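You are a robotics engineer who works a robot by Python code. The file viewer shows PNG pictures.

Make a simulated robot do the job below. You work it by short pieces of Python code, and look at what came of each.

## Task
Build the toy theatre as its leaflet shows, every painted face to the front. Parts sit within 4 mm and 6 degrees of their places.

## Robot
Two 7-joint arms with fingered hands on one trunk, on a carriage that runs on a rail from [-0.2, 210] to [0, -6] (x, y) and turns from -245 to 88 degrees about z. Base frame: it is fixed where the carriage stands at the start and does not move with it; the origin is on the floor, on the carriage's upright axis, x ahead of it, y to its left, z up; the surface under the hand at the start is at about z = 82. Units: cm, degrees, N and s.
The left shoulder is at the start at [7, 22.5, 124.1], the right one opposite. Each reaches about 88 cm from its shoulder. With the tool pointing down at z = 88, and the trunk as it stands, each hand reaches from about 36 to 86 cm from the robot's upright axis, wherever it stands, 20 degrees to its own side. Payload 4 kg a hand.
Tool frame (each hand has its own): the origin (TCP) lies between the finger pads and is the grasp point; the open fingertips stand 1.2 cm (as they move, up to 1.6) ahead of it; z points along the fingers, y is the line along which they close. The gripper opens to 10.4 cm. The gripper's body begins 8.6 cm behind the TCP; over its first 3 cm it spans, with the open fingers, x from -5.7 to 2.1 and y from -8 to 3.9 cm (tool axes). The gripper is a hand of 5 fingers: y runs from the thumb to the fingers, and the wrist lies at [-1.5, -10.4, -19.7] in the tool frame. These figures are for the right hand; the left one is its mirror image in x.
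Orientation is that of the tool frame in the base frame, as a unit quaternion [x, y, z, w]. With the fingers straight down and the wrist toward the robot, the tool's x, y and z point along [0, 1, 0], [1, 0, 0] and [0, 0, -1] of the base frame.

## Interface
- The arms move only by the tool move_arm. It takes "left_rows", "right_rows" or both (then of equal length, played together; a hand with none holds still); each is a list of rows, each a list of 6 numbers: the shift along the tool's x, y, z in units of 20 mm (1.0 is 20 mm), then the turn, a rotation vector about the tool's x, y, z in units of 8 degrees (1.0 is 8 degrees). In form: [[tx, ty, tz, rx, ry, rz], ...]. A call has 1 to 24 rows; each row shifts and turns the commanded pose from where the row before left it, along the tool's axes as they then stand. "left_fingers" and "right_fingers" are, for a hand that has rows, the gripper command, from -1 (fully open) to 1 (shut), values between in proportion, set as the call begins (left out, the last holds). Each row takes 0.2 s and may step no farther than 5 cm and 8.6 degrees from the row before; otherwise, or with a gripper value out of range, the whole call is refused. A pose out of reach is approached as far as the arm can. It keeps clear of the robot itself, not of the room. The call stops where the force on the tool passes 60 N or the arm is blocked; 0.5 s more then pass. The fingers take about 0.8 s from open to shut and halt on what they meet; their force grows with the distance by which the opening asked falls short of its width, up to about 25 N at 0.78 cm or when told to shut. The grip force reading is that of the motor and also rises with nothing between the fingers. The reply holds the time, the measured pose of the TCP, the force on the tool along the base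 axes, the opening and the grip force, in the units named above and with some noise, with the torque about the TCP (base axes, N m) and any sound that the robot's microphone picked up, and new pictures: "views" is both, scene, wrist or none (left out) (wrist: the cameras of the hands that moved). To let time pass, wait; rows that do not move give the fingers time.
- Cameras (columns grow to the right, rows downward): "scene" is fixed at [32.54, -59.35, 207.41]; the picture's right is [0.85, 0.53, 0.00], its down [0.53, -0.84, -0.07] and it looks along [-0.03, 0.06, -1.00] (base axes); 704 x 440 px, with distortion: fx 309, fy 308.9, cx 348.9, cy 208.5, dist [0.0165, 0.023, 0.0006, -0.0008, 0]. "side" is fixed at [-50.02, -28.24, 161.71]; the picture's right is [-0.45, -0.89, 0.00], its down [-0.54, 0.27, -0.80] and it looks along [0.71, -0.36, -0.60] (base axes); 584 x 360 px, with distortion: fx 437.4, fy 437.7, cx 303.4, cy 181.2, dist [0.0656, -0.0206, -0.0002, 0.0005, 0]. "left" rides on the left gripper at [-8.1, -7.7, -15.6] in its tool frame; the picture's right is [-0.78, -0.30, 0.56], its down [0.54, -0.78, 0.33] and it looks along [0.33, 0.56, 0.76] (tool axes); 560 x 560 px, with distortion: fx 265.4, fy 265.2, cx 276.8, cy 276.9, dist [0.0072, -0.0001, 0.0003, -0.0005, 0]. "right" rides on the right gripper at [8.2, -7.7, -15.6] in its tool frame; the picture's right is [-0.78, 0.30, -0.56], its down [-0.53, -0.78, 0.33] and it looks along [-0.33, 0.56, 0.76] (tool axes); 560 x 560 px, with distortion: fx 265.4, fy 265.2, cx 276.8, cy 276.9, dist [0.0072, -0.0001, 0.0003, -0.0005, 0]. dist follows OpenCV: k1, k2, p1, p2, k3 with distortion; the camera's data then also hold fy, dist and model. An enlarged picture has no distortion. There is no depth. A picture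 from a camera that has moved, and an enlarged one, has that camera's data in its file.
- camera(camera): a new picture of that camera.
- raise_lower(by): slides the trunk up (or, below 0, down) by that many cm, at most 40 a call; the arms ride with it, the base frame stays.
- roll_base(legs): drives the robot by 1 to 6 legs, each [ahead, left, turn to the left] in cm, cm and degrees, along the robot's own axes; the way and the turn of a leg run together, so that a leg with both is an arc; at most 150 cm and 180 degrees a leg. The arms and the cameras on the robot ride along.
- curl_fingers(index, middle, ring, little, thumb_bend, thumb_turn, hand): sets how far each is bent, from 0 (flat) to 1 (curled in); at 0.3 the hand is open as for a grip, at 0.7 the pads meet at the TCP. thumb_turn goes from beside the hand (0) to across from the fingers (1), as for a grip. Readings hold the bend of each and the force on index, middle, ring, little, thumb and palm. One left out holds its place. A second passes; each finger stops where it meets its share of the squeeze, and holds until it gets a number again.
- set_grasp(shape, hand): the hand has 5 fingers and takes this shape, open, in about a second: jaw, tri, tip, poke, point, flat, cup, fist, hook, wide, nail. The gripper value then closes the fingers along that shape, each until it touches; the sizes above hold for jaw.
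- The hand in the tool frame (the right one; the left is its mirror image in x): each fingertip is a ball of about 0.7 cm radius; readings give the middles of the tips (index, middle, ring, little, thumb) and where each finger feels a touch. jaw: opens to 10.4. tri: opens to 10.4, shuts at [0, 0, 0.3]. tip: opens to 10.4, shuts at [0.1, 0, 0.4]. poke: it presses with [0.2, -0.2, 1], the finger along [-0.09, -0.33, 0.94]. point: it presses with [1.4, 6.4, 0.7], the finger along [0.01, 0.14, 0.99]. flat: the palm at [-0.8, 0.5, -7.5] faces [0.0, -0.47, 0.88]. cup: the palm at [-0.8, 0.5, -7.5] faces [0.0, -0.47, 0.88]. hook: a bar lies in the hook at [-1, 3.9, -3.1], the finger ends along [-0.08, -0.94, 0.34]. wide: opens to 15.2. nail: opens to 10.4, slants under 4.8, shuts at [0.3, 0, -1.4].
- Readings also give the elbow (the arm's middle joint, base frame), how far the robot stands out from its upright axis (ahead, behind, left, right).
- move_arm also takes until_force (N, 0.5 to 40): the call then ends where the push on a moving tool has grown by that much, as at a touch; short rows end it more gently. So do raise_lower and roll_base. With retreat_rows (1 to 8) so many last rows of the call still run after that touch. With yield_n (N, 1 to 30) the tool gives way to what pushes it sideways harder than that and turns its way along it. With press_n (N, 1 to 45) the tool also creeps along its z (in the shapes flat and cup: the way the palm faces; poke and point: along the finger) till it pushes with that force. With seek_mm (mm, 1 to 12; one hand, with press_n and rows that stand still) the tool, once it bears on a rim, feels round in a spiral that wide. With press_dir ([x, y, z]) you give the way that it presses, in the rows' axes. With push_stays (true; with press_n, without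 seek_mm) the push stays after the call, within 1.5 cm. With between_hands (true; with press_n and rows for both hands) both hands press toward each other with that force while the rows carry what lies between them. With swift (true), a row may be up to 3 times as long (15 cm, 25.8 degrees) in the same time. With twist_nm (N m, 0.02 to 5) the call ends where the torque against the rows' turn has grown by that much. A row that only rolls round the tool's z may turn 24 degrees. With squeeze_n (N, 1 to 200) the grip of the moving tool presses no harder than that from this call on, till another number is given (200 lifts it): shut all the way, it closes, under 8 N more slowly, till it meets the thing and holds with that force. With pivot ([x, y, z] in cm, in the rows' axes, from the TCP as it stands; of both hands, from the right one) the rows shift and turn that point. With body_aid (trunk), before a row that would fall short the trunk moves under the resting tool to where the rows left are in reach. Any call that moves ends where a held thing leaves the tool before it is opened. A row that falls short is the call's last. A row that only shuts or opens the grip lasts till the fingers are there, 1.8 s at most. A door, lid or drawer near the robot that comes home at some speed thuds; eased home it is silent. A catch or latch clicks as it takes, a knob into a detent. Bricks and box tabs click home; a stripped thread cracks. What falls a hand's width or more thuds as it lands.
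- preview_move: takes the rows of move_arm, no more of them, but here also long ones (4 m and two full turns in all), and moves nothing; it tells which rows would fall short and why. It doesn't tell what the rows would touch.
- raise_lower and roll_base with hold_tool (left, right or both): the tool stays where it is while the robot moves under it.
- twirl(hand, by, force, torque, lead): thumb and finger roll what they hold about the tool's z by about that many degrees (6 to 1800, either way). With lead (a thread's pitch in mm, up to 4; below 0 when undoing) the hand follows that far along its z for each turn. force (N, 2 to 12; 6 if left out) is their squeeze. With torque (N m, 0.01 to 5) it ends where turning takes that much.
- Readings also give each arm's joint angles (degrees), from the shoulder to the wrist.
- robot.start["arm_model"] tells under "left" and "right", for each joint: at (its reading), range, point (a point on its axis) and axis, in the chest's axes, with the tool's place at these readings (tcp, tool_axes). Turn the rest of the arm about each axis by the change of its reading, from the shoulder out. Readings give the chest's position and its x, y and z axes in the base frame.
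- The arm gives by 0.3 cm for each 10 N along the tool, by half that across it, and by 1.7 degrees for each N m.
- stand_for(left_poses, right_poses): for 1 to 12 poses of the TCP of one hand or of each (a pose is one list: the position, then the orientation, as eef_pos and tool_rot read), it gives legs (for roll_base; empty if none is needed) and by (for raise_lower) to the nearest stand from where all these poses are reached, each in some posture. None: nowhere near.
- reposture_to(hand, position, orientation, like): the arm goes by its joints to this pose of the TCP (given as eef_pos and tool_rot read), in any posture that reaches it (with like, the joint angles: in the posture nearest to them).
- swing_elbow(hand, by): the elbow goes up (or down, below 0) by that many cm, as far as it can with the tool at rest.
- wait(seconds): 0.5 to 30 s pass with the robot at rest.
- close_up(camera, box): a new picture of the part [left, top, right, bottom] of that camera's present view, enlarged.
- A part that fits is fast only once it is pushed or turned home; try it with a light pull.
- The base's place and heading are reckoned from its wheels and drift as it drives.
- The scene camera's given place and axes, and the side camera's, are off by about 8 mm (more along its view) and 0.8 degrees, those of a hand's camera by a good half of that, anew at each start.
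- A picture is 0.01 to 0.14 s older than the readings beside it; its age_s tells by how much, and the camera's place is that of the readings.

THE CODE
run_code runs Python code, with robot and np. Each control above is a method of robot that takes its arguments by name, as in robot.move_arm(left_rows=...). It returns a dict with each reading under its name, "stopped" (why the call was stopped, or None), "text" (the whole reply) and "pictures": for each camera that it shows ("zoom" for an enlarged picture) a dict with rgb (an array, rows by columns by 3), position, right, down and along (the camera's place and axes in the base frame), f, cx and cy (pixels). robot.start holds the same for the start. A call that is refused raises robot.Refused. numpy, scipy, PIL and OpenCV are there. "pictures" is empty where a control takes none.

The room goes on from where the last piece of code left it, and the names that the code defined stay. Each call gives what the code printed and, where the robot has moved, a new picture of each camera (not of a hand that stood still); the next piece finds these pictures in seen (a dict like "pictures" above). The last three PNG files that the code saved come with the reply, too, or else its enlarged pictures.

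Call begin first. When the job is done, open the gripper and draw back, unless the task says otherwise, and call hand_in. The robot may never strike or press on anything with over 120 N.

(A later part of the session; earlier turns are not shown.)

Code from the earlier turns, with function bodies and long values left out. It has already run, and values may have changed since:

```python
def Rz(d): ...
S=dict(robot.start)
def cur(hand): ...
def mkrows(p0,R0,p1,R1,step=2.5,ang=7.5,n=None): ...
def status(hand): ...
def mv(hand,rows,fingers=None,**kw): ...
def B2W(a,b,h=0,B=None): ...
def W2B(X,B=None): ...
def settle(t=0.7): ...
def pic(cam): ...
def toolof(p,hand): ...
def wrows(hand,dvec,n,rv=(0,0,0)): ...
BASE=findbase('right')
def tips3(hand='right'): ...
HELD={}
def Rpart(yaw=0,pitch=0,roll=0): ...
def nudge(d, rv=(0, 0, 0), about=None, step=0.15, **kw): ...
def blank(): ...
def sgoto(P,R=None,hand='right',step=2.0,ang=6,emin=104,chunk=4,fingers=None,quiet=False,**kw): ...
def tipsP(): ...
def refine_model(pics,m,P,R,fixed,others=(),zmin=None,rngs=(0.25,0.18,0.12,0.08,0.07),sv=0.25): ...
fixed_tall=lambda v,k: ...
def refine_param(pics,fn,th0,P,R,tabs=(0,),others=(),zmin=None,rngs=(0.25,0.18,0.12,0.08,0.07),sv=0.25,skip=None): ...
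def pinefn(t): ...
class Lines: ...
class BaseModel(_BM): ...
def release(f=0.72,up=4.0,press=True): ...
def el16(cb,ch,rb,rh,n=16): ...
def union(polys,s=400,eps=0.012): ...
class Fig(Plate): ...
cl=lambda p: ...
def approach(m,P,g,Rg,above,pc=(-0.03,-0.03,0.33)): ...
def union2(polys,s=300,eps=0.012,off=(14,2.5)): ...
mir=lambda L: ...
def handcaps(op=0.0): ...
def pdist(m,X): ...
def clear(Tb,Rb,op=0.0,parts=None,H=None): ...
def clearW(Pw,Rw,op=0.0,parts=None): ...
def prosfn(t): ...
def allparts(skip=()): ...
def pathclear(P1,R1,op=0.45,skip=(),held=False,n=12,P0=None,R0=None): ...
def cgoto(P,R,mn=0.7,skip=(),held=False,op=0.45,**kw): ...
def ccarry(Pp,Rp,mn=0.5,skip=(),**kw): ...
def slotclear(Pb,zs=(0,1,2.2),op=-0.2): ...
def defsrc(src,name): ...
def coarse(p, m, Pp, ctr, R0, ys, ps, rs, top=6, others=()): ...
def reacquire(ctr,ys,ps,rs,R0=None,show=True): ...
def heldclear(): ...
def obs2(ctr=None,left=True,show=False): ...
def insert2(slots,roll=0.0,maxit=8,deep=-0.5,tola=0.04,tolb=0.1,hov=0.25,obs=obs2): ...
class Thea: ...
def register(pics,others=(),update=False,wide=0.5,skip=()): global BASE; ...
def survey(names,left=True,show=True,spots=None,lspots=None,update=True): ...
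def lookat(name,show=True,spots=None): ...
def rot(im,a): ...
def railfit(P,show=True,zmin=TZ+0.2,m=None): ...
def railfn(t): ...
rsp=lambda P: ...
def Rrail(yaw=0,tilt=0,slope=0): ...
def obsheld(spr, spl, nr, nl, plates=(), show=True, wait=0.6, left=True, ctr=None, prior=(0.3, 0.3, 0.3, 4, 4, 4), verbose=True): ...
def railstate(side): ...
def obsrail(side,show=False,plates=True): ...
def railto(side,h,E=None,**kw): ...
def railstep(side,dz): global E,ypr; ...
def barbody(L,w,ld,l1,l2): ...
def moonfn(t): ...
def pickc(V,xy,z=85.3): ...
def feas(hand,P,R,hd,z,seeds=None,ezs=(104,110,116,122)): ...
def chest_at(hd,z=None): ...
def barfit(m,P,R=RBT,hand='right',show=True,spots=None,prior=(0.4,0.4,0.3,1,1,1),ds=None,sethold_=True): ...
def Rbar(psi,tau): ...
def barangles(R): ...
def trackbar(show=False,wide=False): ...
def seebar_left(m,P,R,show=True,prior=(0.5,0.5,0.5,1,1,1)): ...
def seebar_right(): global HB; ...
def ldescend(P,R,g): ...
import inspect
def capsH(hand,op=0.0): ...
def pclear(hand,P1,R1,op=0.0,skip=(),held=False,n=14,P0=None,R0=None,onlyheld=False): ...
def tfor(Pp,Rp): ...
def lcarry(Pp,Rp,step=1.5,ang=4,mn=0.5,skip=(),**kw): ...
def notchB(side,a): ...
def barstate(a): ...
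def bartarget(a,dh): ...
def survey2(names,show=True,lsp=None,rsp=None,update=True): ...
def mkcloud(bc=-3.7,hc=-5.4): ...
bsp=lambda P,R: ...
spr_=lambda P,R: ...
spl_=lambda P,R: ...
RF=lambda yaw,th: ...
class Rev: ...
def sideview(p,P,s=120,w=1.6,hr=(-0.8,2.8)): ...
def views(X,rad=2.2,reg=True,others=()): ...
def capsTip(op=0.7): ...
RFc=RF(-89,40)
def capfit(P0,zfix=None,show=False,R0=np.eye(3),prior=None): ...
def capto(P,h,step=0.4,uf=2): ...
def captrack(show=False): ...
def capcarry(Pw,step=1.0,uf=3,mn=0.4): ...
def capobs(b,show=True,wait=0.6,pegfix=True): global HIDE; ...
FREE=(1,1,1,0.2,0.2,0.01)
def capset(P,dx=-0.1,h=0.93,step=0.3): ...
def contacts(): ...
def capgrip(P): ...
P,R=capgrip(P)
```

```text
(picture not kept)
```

```python
mv('left',wrows('left',[0,0,1.5],5),until_force=4); settle(0.5); P,R=captrack()
capcarry([37,-57.3,87.3]); capcarry(B2W(-9.15,7.5,2.0),step=0.8)
e,R=capobs(7.5); print(contacts())
```

```text
cap [ 36.37 -57.31  85.81] tilt [-5.7  2.8] inl 55/56 tips [[-0.11, -1.26, 0.91], [-0.18, 1.24, 1.18]] [9.3 9.4] [0.13 0.07 0.06 1.44 1.41]
clear (1.84, 'floor', 0)
left p=[ 36.5  -57.36  88.56] F=[-0.1 -0.1 -0.4] M=[0.01 0.   0.01] gap=0.86 ff=9.6 q=[  79.   21. -116.   91.   24.  -75.   62.] elbow [45.3, -28.68, 120.76] err 0.20 0.2
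clear (1.55, 'pros', 10)
left p=[ 43.12 -57.83  87.73] F=[-0.6  0.4 -0.1] M=[0.   0.03 0.  ] gap=0.86 ff=9.7 q=[  79.   27. -117.   87.   22.  -66.   59.] elbow [48.15, -26.21, 121.12] err 0.11 0.5
reg 543/862 1054/1421  peg 42/42 (-0.04,0.02) peg 37/41 (-0.00,0.03) | cap [-0.27 -0.13  2.  ] tilt [-4.2  0.1] 223/261 sd [0.02 0.01 0.01 0.75 0.93] F [-0.3  0.5 -0.1] [9.6 9.7]
[[0.0, 0.48, 0.11], [-0.04, -0.4, -0.1]]
at 1667 s; pictures: scene, left, side, a.png
```

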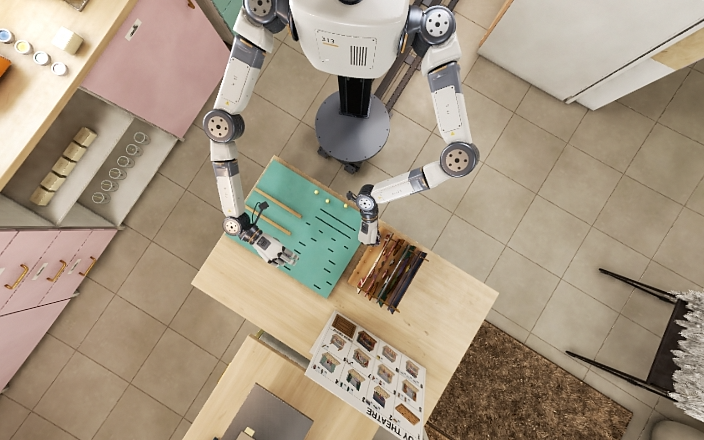

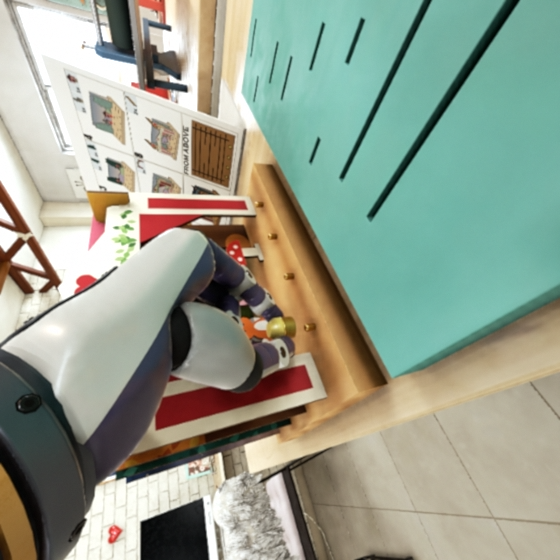

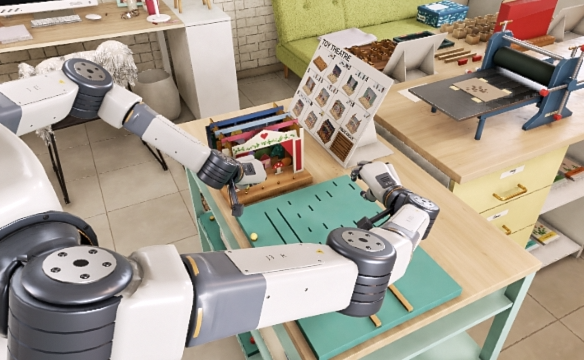

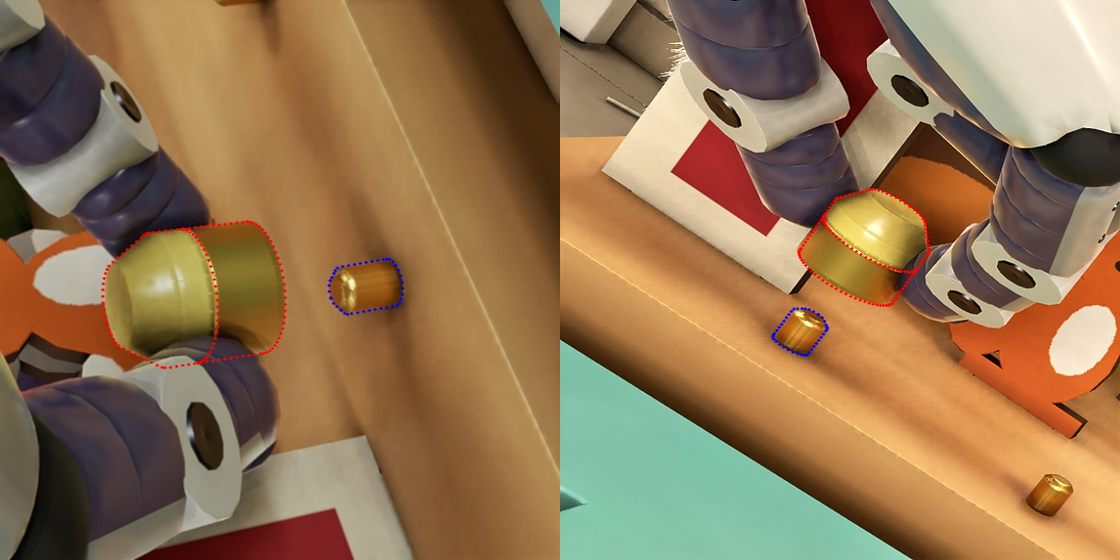

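```python
exec(inspect.getsource(capobs).replace('-9.15','-9.1'))
def capalign(b,e,R,h=1.02,n=4,tol=0.045):
    for k in range(n):
        t=np.degrees((Rz(-BASE[3])@R)[:2,2]); lean=np.degrees(np.arcsin(cur('left')[1][0,2]))
        ry=float(np.clip(-t[0],lean-46,lean-35)) if abs(t[0])>1 else 0.0; rx=float(np.clip(t[1],-4,4)) if abs(t[1])>1.5 else 0.0
        nudge([-e[0],-e[1],h-e[2]],rv=(rx,ry,0),about=HELD['P'],step=0.2,until_force=2.5)
        e,R=capobs(b,show=False)
        if np.abs(e[:2]).max()<tol: break
    return e,R
e[0]-=0.05
e,R=capalign(7.5,e,R); print(contacts(),np.round(tipsP()[[0,4]],2).tolist()); blank()
```

```text
reg 511/790 1075/1410  peg 23/23 (-0.01,-0.00) peg 23/24 (-0.00,0.01) | cap [-0.04  0.11  1.07] tilt [ 1.1 -1.2] 223/259 sd [0.01 0.01 0.01 0.69 0.87] F [ 0.2  0.2 -0.5] [9.6 9.4]
reg 527/806 1026/1394  peg 21/21 (-0.01,-0.00) peg 21/22 (0.00,0.01) | cap [-0.03 -0.05  0.98] tilt [0.7 1.6] 218/259 sd [0.02 0.01 0.01 0.77 0.89] F [-0.4  0.6  0.4] [10.2 10.4]
reg 499/749 1025/1388  peg 24/24 (-0.02,-0.00) peg 22/24 (-0.00,0.01) | cap [0.01 0.   1.07] tilt [ 1.  -0.2] 218/259 sd [0.01 0.01 0.01 0.66 0.85] F [ 1.  -0.6 -0.6] [10.1 10.1]
[[-0.15, 0.39, -0.1], [-0.08, -0.63, -0.05]] [[0.15, -1.37, 0.91], [0.07, 1.18, 1.06]]
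at 1673 s; pictures: scene, left, side, a.png
```

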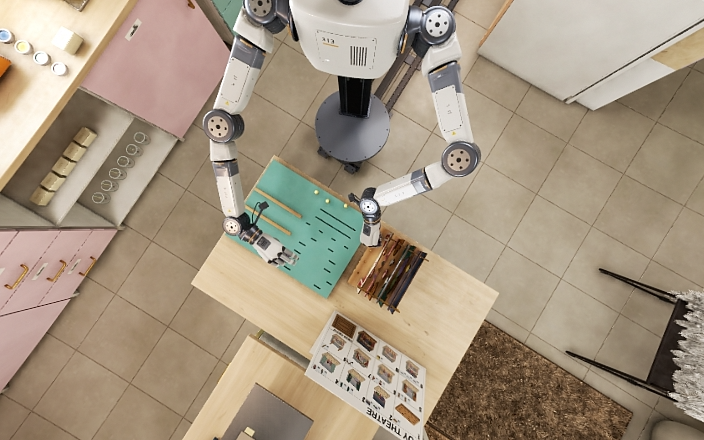

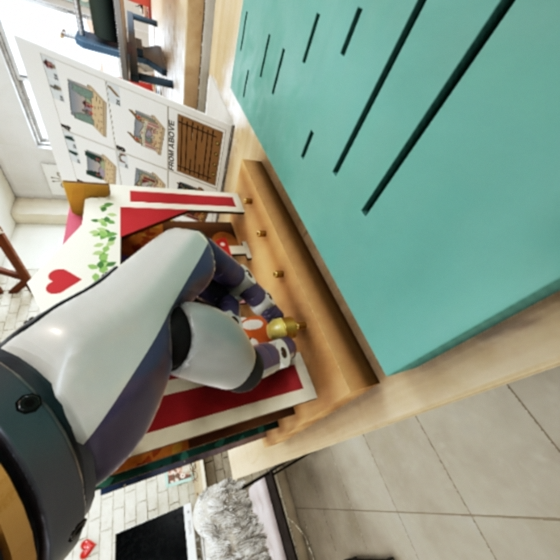

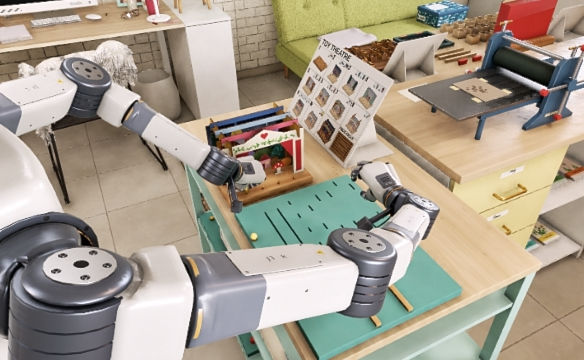

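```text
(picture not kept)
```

```python
r=nudge([-e[0],-e[1],-0.6],step=0.06,until_force=4); r=settle(1.0); print(r['left_mean force'],tips3('left'))
e,R=capobs(7.5,pegfix=False,wait=0); print(np.round(tipsP()[[0,4]],2).tolist())
```

```text
[0.84, -0.73, 2.3] idx [-0.2   1.11  0.43] mid [ 0.79 -0.18 -5.9 ] th [-0.04 -1.43  0.33] f [10.  0. 10.] gap 0.98
reg 457/737 1001/1366  | cap [ 0.04 -0.    0.62] tilt [-5.6 -2.2] 236/262 sd [0.01 0.01 0.01 0.67 0.91] F [ 0.1 -0.5  2.6] [10. 10.]
[[0.11, -1.39, 0.78], [0.15, 1.16, 0.91]]
at 1676 s; pictures: scene, left, side, a.png
```

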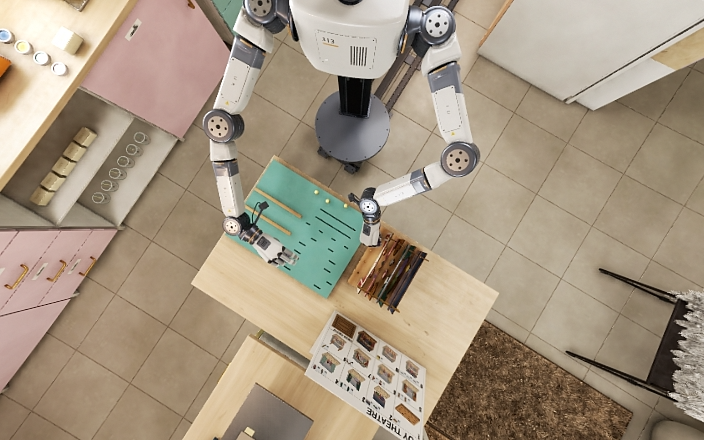

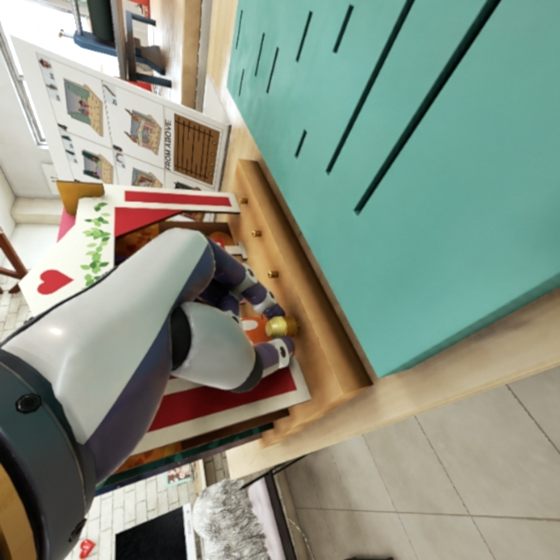

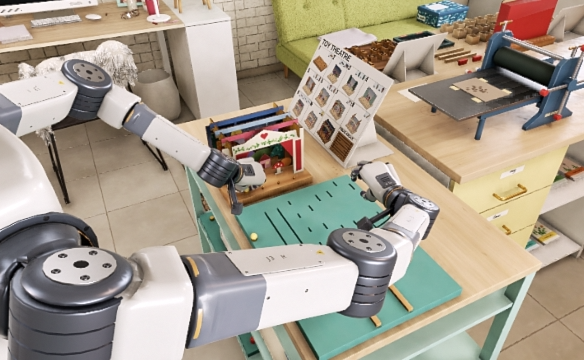

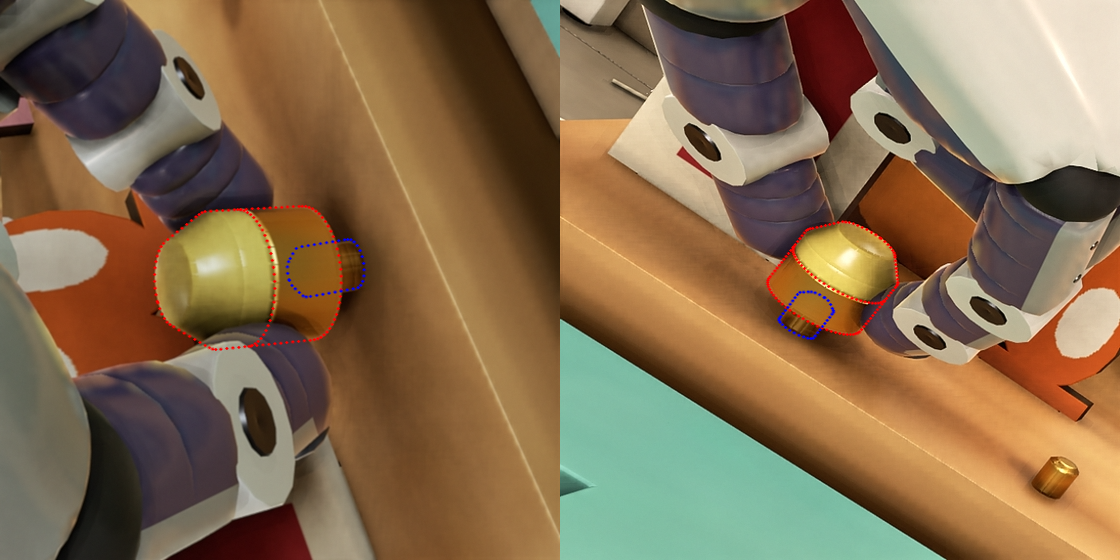

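```python
for k in range(2):
    r=nudge([0.08,-0.02,-0.18],step=0.06,until_force=6); r=settle(1.0); print(r['left_mean force'],tips3('left'))
    e,R=capobs(7.5,pegfix=False,wait=0); print(np.round(tipsP()[[0,4]],2).tolist())
    if np.abs(np.degrees(R[:2,2])).max()>9: break
```

```text
[1.23, -0.17, 4.49] idx [-0.2   1.11  0.43] mid [ 0.79 -0.18 -5.9 ] th [-0.1  -1.42  0.29] f [ 9.5  0.  10.2] gap 1.00
reg 482/765 1009/1371  | cap [0.03 0.   0.55] tilt [-3.8 -2. ] 215/262 sd [0.01 0.01 0.01 0.68 0.88] F [ 0.6 -0.2  4.7] [ 9.5 10.2]
[[0.14, -1.37, 0.75], [0.1, 1.16, 0.88]]
[0.81, 1.92, 5.81] idx [-0.05  1.04  0.36] mid [ 0.79 -0.18 -5.9 ] th [-0.17 -1.4   0.35] f [ 8.8  0.1 10.6] gap 1.00
reg 481/764 992/1366  | cap [ 0.05 -0.01  0.46] tilt [0.2 1.5] 196/259 sd [0.01 0.01 0.01 0.68 0.89] F [1.3 1.1 5.8] [ 8.8 10.6]
[[0.22, -1.34, 0.78], [0.08, 1.1, 0.83]]
at 1680 s; pictures: scene, side, a.png
```

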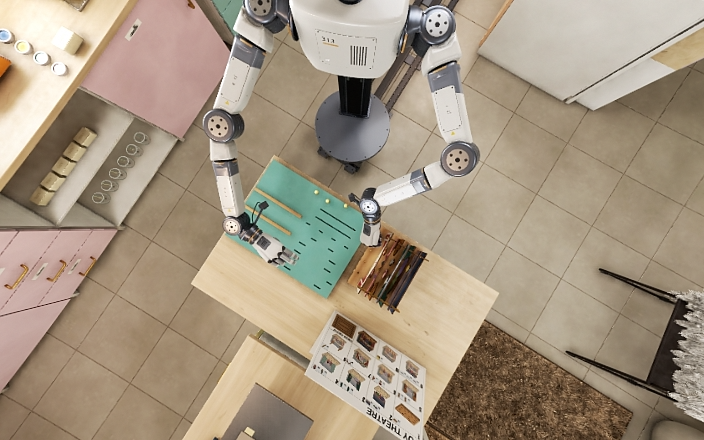

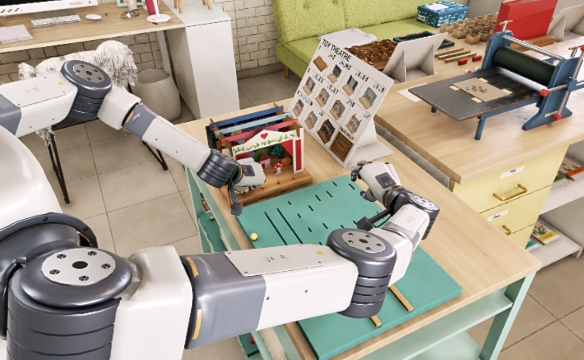

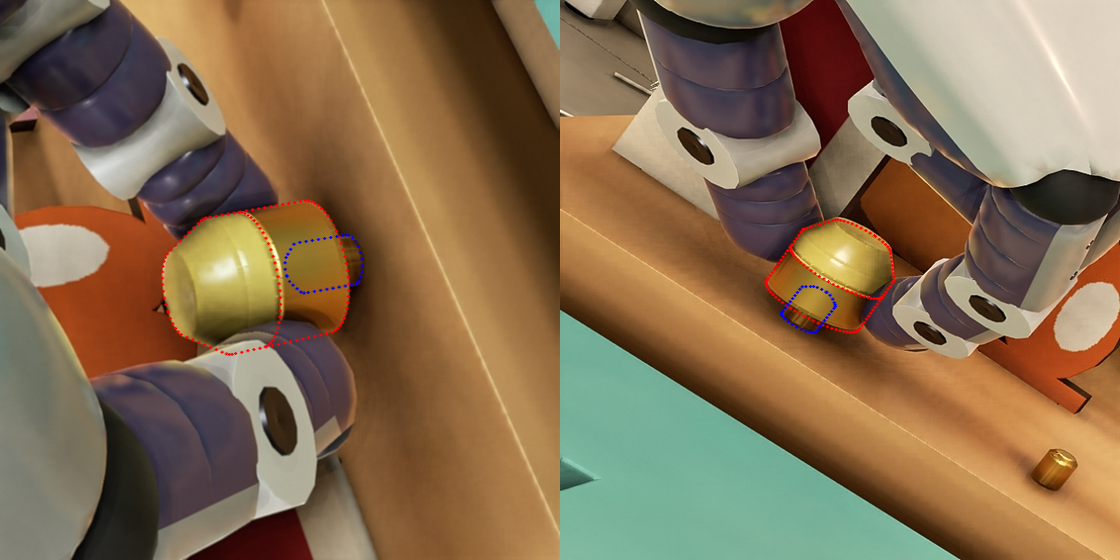

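```python
for k in range(3):
    F=np.array(S['left_mean force']); r=nudge([0.03*np.clip(F[0],-2,2),0.03*np.clip(F[1],-2,2),-0.2],step=0.06,until_force=5); r=settle(1.0); print(r['left_mean force'],tips3('left'))
    e,R=capobs(7.5,pegfix=False,wait=0); print(np.round(tipsP()[[0,4]],2).tolist())
    if e[2]<0.06 or r['left_mean force'][2]>10: break
```

```text
[1.08, 1.02, 7.44] idx [-0.05  1.04  0.36] mid [ 0.79 -0.18 -5.9 ] th [-0.09 -1.43  0.28] f [ 9.3  0.  10.6] gap 0.99
reg 416/692 1006/1372  | cap [0.04 0.   0.46] tilt [0.5 1.9] 228/259 sd [0.01 0.01 0.01 0.64 0.85] F [1.6 0.7 7.7] [ 9.3 10.6]
[[0.24, -1.32, 0.69], [0.11, 1.14, 0.86]]
[1.39, 0.38, 5.99] idx [-0.05  1.04  0.36] mid [ 0.79 -0.18 -5.9 ] th [-0.07 -1.34  0.2 ] f [8.3 0.  8.3] gap 0.97
reg 469/770 1013/1346  | cap [ 0.08 -0.03  0.41] tilt [ 0.8 -0.8] 225/260 sd [0.01 0.01 0.01 0.68 0.97] F [1.4 0.3 5.3] [8.3 8.3]
[[0.29, -1.27, 0.52], [0.13, 1.11, 0.64]]
[0.97, 0.28, 9.25] idx [-0.05  1.04  0.36] mid [ 0.79 -0.18 -5.9 ] th [-0.07 -1.34  0.2 ] f [11.   0.   8.8] gap 0.96
reg 444/711 1005/1362  | cap [ 0.08 -0.03  0.41] tilt [ 1.3 -1.5] 222/261 sd [0.02 0.01 0.01 0.65 0.95] F [ 0.6 -0.1  9.8] [11.   8.8]
[[0.34, -1.31, 0.46], [0.18, 1.06, 0.55]]
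at 1687 s; pictures: scene, left, side, a.png
```

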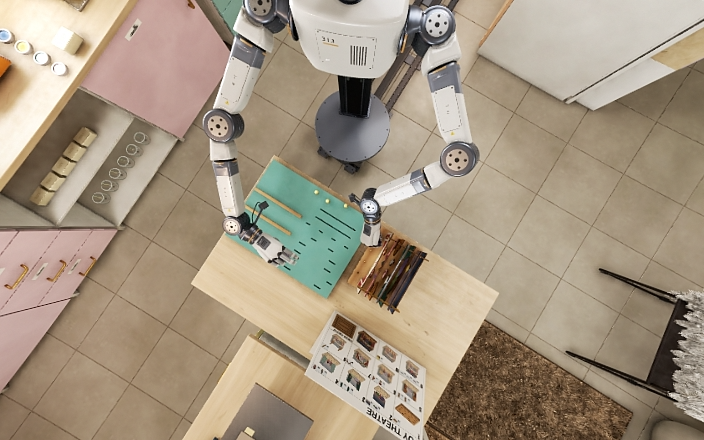

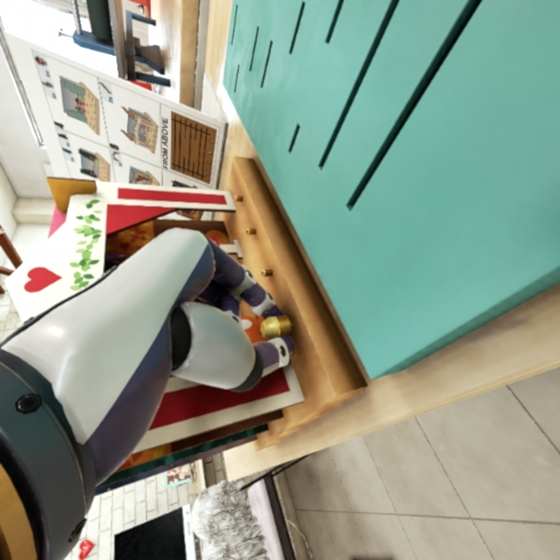

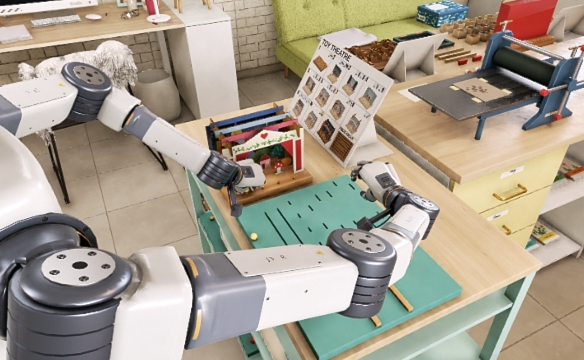

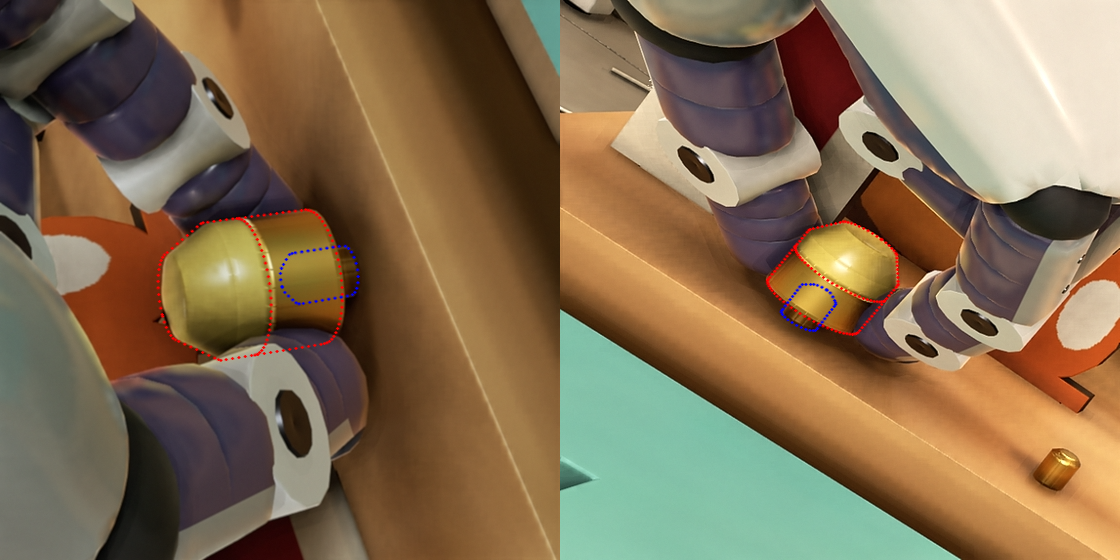

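```python
nudge([0,0,0.2],step=0.1); mv('left',[[0]*6]*5,fingers=0.55); settle(0.5); print(tips3('left'),status('left'))
mv('left',wrows('left',[-0.3,0,2.6],8),until_force=2.5)
p0,_=cur('left'); sgoto(p0,RF(-89,38),hand='left',ang=2,quiet=True)
mv('left',[[0]*6]*5,fingers=1.0,squeeze_n=10); settle(0.6); print(tips3('left'))
def capstill(b,h0,show=True):
    # a cap that stands on its peg: put it into HELD as seen now
    Pt,Rt=toolof(pic('left'),'left'); G=B2W(-9.1,b,h0); HELD.update(t=Rt.T@(G-Pt),R=Rt.T@Rpart())
    e,R=capobs(b,pegfix=False,wait=0,show=show)
    t=tipsP()[[0,4]]; print('   tips',np.round(t,2).tolist()); return e,R
e,R=capstill(7.5,0.41)
```

```text
idx [0.02 1.9  0.37] mid [ 0.91 -0.49 -4.65] th [-0.05 -2.01  0.3 ] f [0.  0.  0.1] gap 2.37 left p=[ 43.79 -57.79  85.73] F=[ 0.9  0.6 -0.8] M=[-0.03 -0.03  0.  ] gap=2.37 ff=0.1 q=[  78.   28. -117.   84.   24.  -61.   58.]
idx [-0.12  0.3   0.42] mid [ 0.94 -0.46 -5.  ] th [ 0.53 -0.48  0.33] f [0.1 0.  0.1] gap 0.00
reg 591/868 1090/1462  | cap [ 0.04 -0.01  0.43] tilt [0.1 6.1] 249/261 sd [0.01 0.01 0.01 0.68 0.92] F [-1.  -0.4  0.7] [0.1 0.1]
   tips [[-0.0, -0.89, 2.66], [0.46, -0.16, 3.21]]
at 1700 s; pictures: scene, left, side, a.png
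```

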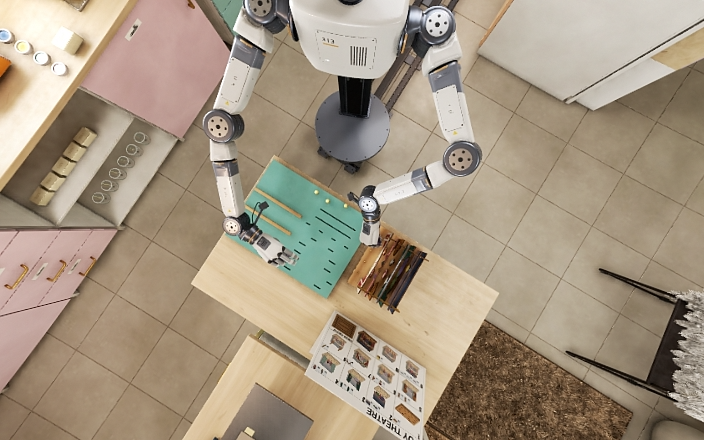

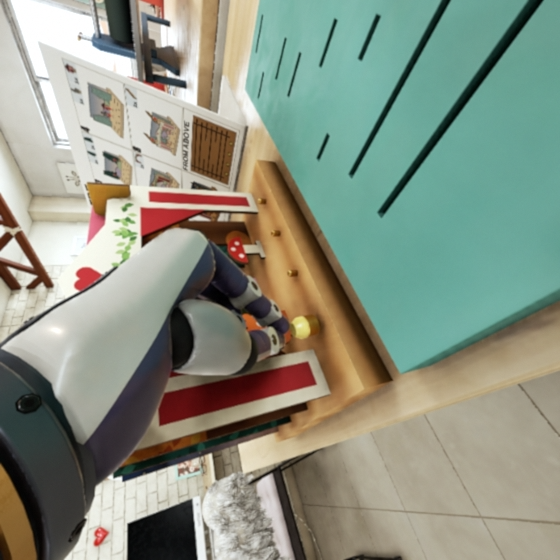

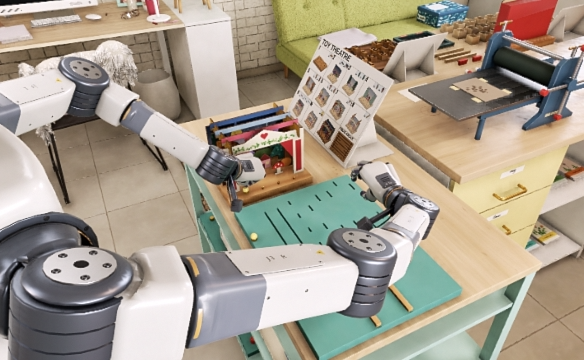

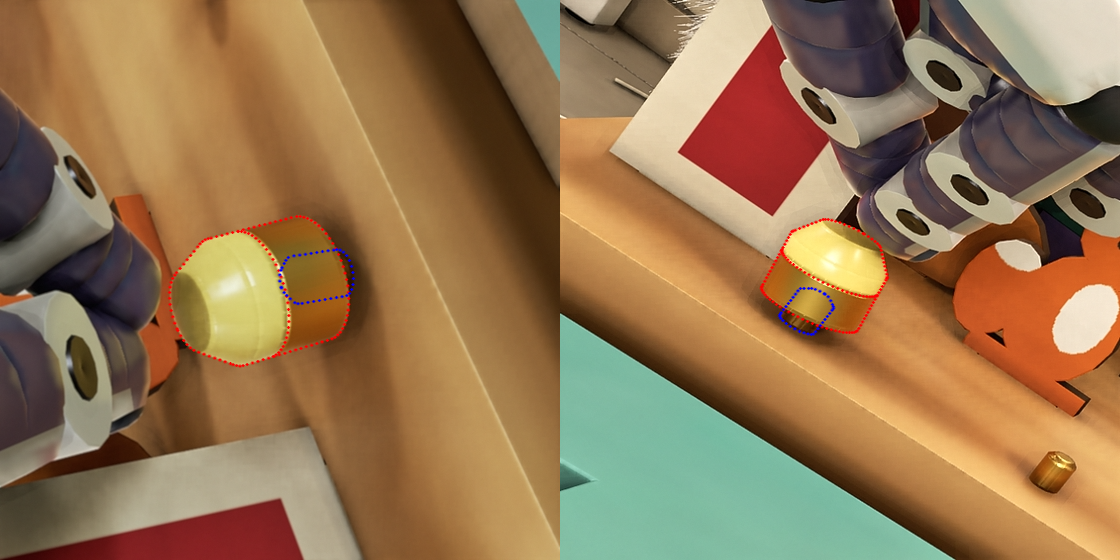

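```python
def idxB(b):
    t=HELD['Pt']+HELD['Rt']@(np.array(S['left_fingertips'][0])-[0,0.15,0]); return W2B(t)-[-9.1,b,0]
t=idxB(7.5); print(t)
nudge([0.05-t[0],0.08-t[1],0],step=0.2,until_force=2)
e,R=capstill(7.5,0.43,show=False); t=idxB(7.5); print(t)
r=nudge([0.05-t[0],0.08-t[1],-0.6],step=0.06,until_force=3); r=settle(1.0); print(r['left_mean force'],tips3('left'),S['left_touch'][0])
e,R=capstill(7.5,0.43); print(idxB(7.5))
```

```text
[ 0.04 -0.46  3.17]
reg 551/849 1126/1522  | cap [ 0.09 -0.01  0.42] tilt [-1.9  5.8] 237/262 sd [0.01 0.01 0.01 0.7  0.95] F [-0.5  0.1  0.2] [0.1 0.1]
   tips [[0.01, -0.33, 2.65], [0.34, 0.47, 3.19]]
[0.01 0.09 3.09]
STOPPED: stopped in row 8 (left hand): the force on the tool changed by as much as was asked; the commanded pose now lies on the row's line, as far along as the tool got
[0.33, 0.0, 0.27] idx [-0.15  0.18  0.29] mid [ 0.95 -0.37 -4.66] th [ 0.29 -0.79  0.24] f [0.  0.1 0. ] gap 0.00 [-0.22, 0.64, 0.19]
reg 551/826 1143/1513  | cap [0.03 0.   0.42] tilt [-1.7  8.2] 240/261 sd [0.01 0.01 0.01 0.68 1.  ] F [0.3 0.2 0.8] [0. 0.]
   tips [[0.07, -0.31, 2.62], [0.4, 0.61, 3.05]]
[0.02 0.22 3.05]
at 1716 s; pictures: scene, left, side, a.png
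```

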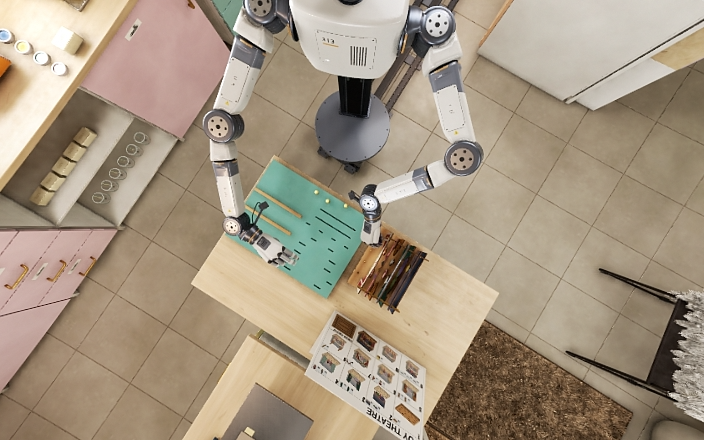

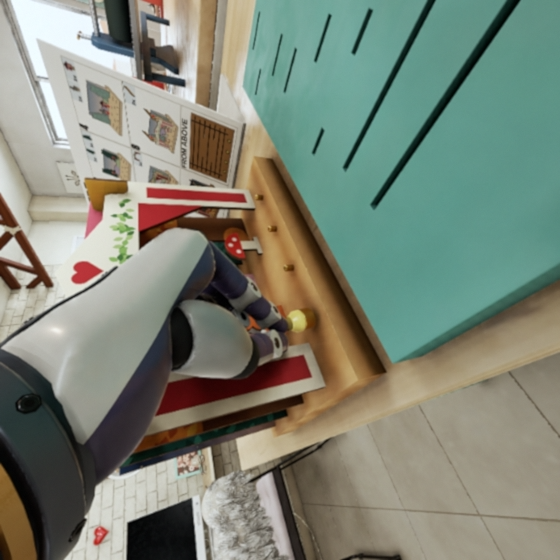

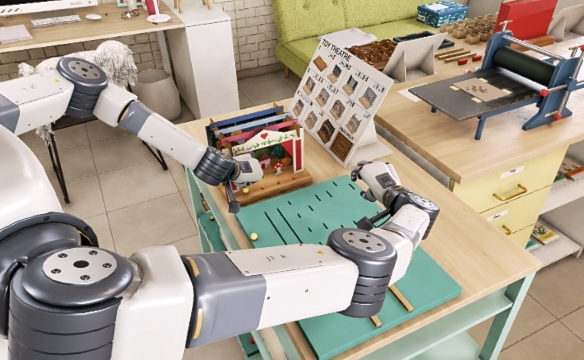

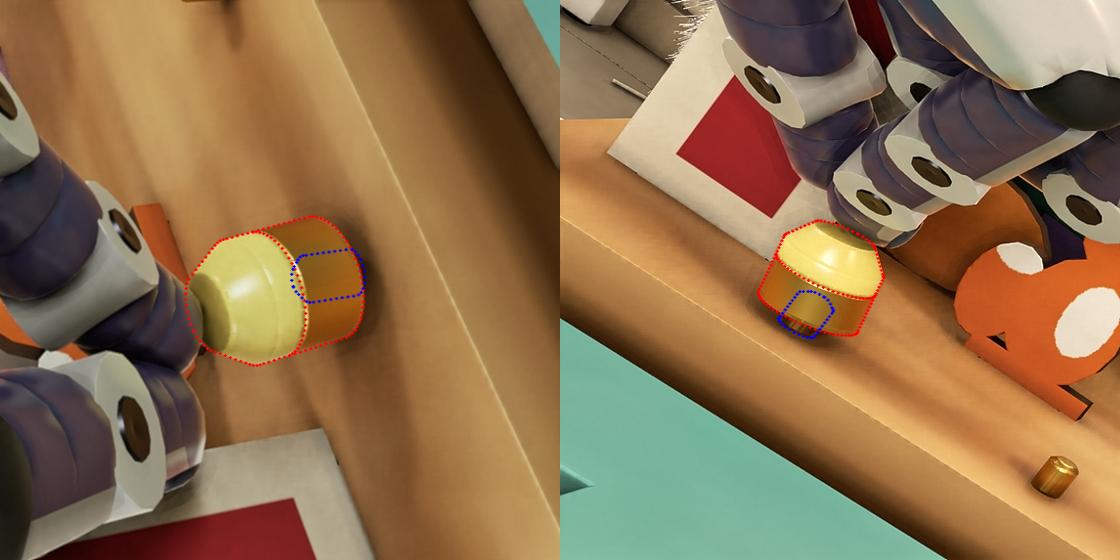

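```python
nudge([0,0,0.4],step=0.2); mv('left',[[0]*6]*5,fingers=0.52); settle(0.5)
def pinchB(b):
    t=np.array(S['left_fingertips']); c=(t[0]+t[4])/2-[0,0.15,0]; return W2B(HELD['Pt']+HELD['Rt']@c)-[-9.1,b,0]
e,R=capstill(7.5,0.42,show=False); t=pinchB(7.5); print(t)
nudge([0.1-t[0],0.03-t[1],e[2]+1.3-t[2]],step=0.25,until_force=2.5)
e,R=capstill(7.5,0.42,show=False); t=pinchB(7.5); print(t)
nudge([0.1-t[0],0.03-t[1],e[2]+1.25-t[2]],step=0.25,until_force=2.5)
mv('left',[[0]*6]*6,fingers=1.0,squeeze_n=5); settle(0.5); print(tips3('left'),contacts())
mv('left',[[0]*6]*4,fingers=1.0,squeeze_n=22); r=settle(1.0); print(tips3('left'),contacts(),r['left_mean force'])
e,R=capstill(7.5,0.42); print(pinchB(7.5))
```

```text
reg 661/1019 1105/1484  | cap [-0.01 -0.01  0.45] tilt [-2.6  8.4] 247/261 sd [0.01 0.01 0.01 0.72 0.98] F [ 0.  -0.3 -0.5] [0. 0.]
   tips [[0.25, -1.95, 2.75], [0.17, 1.83, 3.45]]
[0.06 0.54 3.53]
reg 503/826 1018/1385  | cap [0.02 0.01 0.43] tilt [-2.1  7.8] 259/261 sd [0.01 0.01 0.01 0.58 0.82] F [ 0.5 -0.8 -1. ] [0.  0.1]
   tips [[0.26, -2.17, 0.93], [0.15, 1.62, 1.59]]
[0.18 0.06 1.72]
idx [-0.17  1.17  0.48] mid [ 0.81 -0.29 -5.58] th [ 0.04 -1.6   0.28] f [5.2 0.  4.5] gap 0.84 [[-0.07, 0.52, 0.01], [-0.03, -0.66, -0.07]]
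idx [-0.03  1.02  0.42] mid [ 0.84 -0.23 -5.8 ] th [ 0.03 -1.24  0.21] f [19.9  0.  17.5] gap 0.66 [[-0.29, 0.32, -0.19], [-0.12, -0.43, -0.19]] [2.69, -0.57, 1.14]
reg 514/828 1037/1392  | cap [0.03 0.01 0.43] tilt [-6.4  4.5] 245/262 sd [0.01 0.01 0.01 0.59 0.88] F [ 2.6 -1.1  0.4] [19.9 17.5]
   tips [[0.42, -1.3, 1.07], [0.37, 0.93, 1.46]]
[0.28 0.08 1.74]
at 1729 s; pictures: scene, left, side, a.png
```

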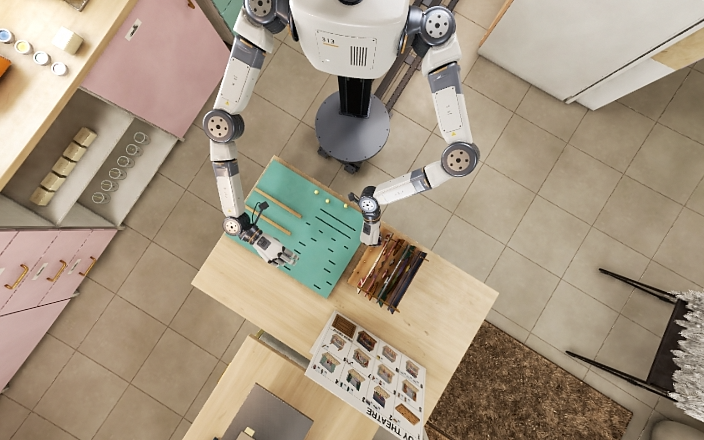

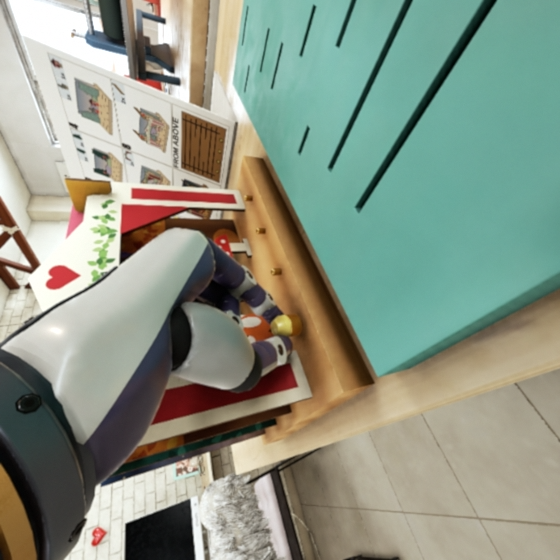

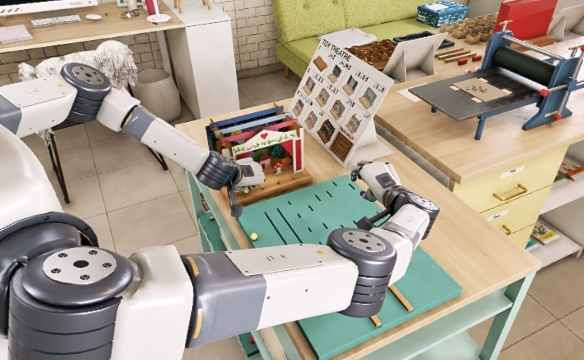

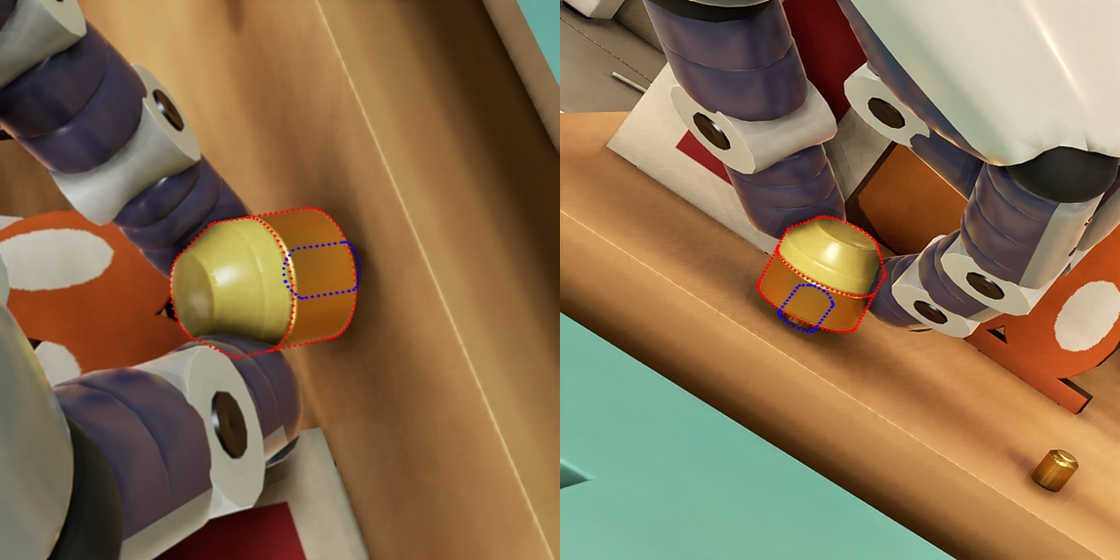

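```python
mv('left',[[0]*6]*5,fingers=0.58); settle(0.5)
e,R=capstill(7.5,0.42,show=False); t=pinchB(7.5); print(t)
nudge([-0.05-t[0],0.0-t[1],e[2]+1.2-t[2]],step=0.15,until_force=2.5); settle(0.5)
e,R=capstill(7.5,0.42,show=False); t=pinchB(7.5); print(t)
mv('left',[[0]*6]*6,fingers=1.0,squeeze_n=5); settle(0.5); print(tips3('left'),contacts())
mv('left',[[0]*6]*4,fingers=1.0,squeeze_n=22); r=settle(1.0); print(tips3('left'),contacts(),r['left_mean force'])
e,R=capstill(7.5,0.42); print(pinchB(7.5))
```

```text
reg 487/799 988/1377  | cap [0.02 0.01 0.44] tilt [-6.9  4. ] 256/261 sd [0.01 0.   0.01 0.57 0.85] F [-0.2 -0.7 -0.6] [0. 0.]
   tips [[0.32, -2.05, 1.05], [0.34, 1.62, 1.44]]
[0.2  0.03 1.72]
reg 446/753 1003/1377  | cap [0.03 0.01 0.38] tilt [-6.5  3.5] 227/262 sd [0.01 0.01 0.01 0.63 0.9 ] F [0.2 0.3 0.3] [0.1 0.1]
   tips [[0.02, -2.12, 0.99], [0.04, 1.56, 1.34]]
[-0.07 -0.05  1.56]
idx [-0.11  1.05  0.37] mid [ 0.89 -0.3  -5.7 ] th [ 0.03 -1.58  0.27] f [4.5 0.1 3.7] gap 1.39 [[-0.08, 0.3, -0.06], [-0.1, -0.68, -0.12]]
idx [-0.11  1.05  0.37] mid [ 0.86 -0.24 -5.85] th [ 0.06 -1.42  0.18] f [20.2  0.  19.1] gap 1.07 [[0.01, 0.37, 0.04], [-0.05, -0.53, -0.1]] [1.48, -0.75, 0.58]
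reg 500/780 1030/1401  | cap [0.03 0.01 0.44] tilt [-7.9  1.3] 194/261 sd [0.02 0.01 0.01 0.73 0.98] F [ 1.5 -1.1  0.9] [20.2 19.1]
   tips [[-0.04, -1.35, 1.0], [0.02, 1.11, 1.31]]
[-0.14  0.06  1.59]
at 1737 s; pictures: scene, left, side, a.png
```

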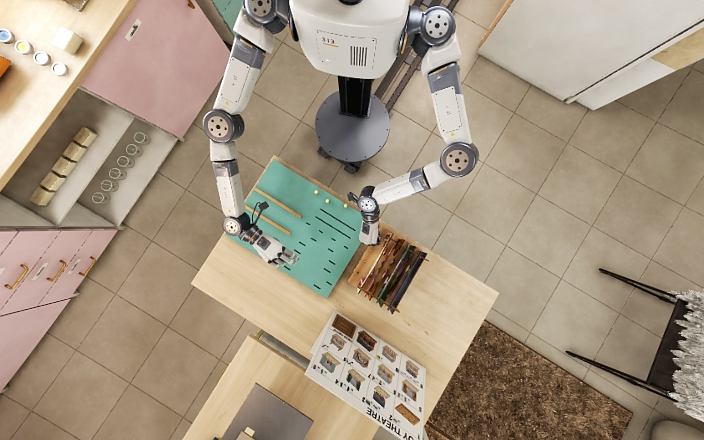

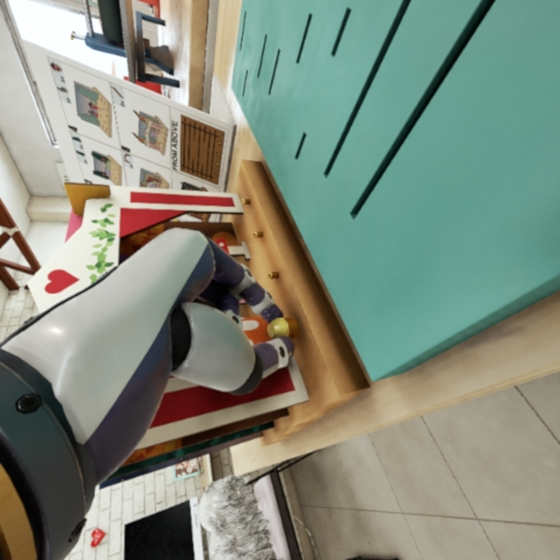

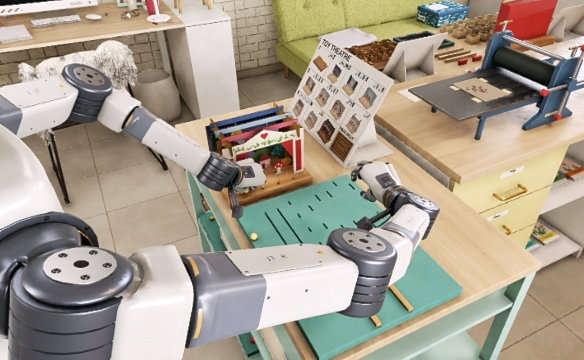

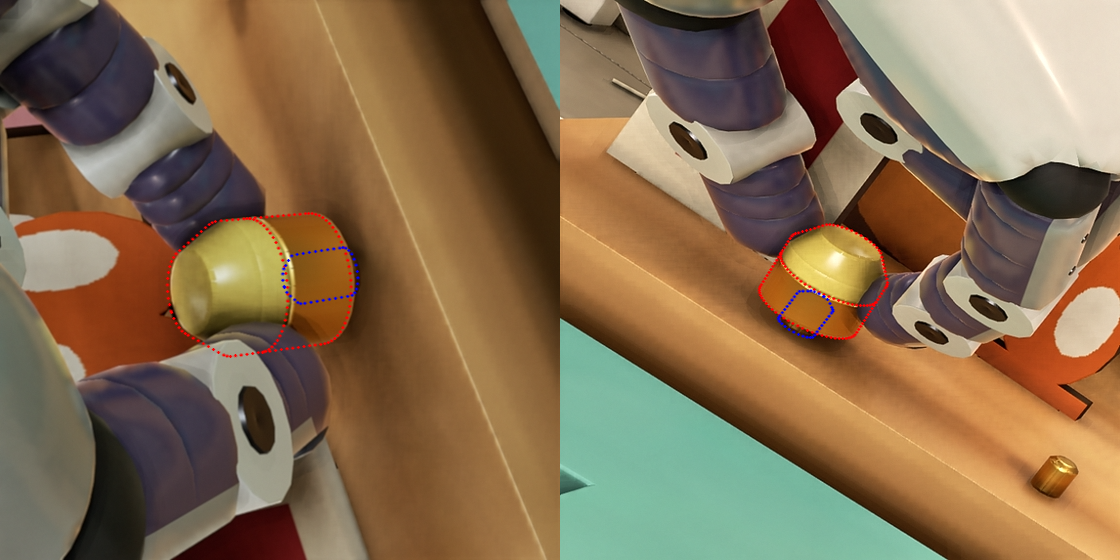

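```python
def capstill(b,h0,show=True):
    Pt,Rt=toolof(pic('left'),'left'); G=B2W(-9.1,b,h0); best=None
    HELD.update(t=Rt.T@(G-Pt),R=Rt.T@Rpart(0,CT[0],-CT[1]))
    e,R=capobs(b,pegfix=False,wait=0,show=show); CT[:]=np.degrees((Rz(-BASE[3])@R)[:2,2])
    t=tipsP()[[0,4]]; print('   tips',np.round(t,2).tolist()); return e,R
CT=np.array([-3.,0])
nudge([0.2,-0.04,-0.1],step=0.06,until_force=6); r=settle(1.0); print(r['left_mean force'],tips3('left'))
e,R=capstill(7.5,0.42)
for k in range(3):
    F=np.array(S['left_mean force']); r=nudge([0.07-0.015*np.clip(CT[0],-5,5),-0.015*np.clip(CT[1],-5,5),-0.25],step=0.06,until_force=8); r=settle(1.0); print(r['left_mean force'],tips3('left'))
    e,R=capstill(7.5,e[2]-0.05)
    if e[2]<0.06 or r['left_mean force'][2]>16: break
```

```text
[-0.74, -0.21, 2.26] idx [-0.05  1.02  0.41] mid [ 0.86 -0.24 -5.85] th [ 0.06 -1.42  0.18] f [20.1  0.  19.8] gap 1.07
reg 486/767 1002/1382  | cap [0.08 0.01 0.45] tilt [-9.4  1. ] 212/261 sd [0.02 0.01 0.01 0.76 0.98] F [-1.3 -0.1  0.8] [20.1 19.8]
   tips [[0.11, -1.35, 0.96], [0.1, 1.09, 1.25]]
[-1.78, 0.86, 5.59] idx [-0.05  1.02  0.41] mid [ 0.86 -0.24 -5.85] th [ 0.06 -1.42  0.18] f [20.3  0.  20.7] gap 1.07
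reg 514/805 1018/1370  | cap [ 0.03 -0.01  0.45] tilt [-5.2  0.7] 216/262 sd [0.02 0.01 0.01 0.72 1.01] F [-0.9  0.8  5.9] [20.3 20.7]
   tips [[0.08, -1.34, 0.94], [0.05, 1.1, 1.22]]
[-2.4, 0.53, 8.33] idx [-0.05  1.02  0.41] mid [ 0.86 -0.24 -5.85] th [ 0.07 -1.44  0.15] f [20.6  0.  21.1] gap 1.07
reg 497/770 1013/1389  | cap [ 0.06 -0.    0.35] tilt [ 0.8 -1.5] 183/260 sd [0.02 0.01 0.01 0.67 0.87] F [-2.1  0.5  8.8] [20.6 21.1]
   tips [[0.07, -1.32, 0.97], [-0.0, 1.15, 1.18]]
[-2.75, 1.18, 7.48] idx [-0.05  1.02  0.41] mid [ 0.86 -0.24 -5.85] th [-0.1  -1.46  0.15] f [19.8  0.  20.6] gap 1.08
reg 469/752 1039/1391  | cap [ 0.01 -0.   -0.01] tilt [0.7 2. ] 215/259 sd [0.02 0.01 0.01 0.57 0.89] F [-3.1  1.8  8.1] [19.8 20.6]
   tips [[0.18, -1.34, 0.93], [-0.02, 1.13, 1.18]]
at 1746 s; pictures: scene, left, side, a.png
```

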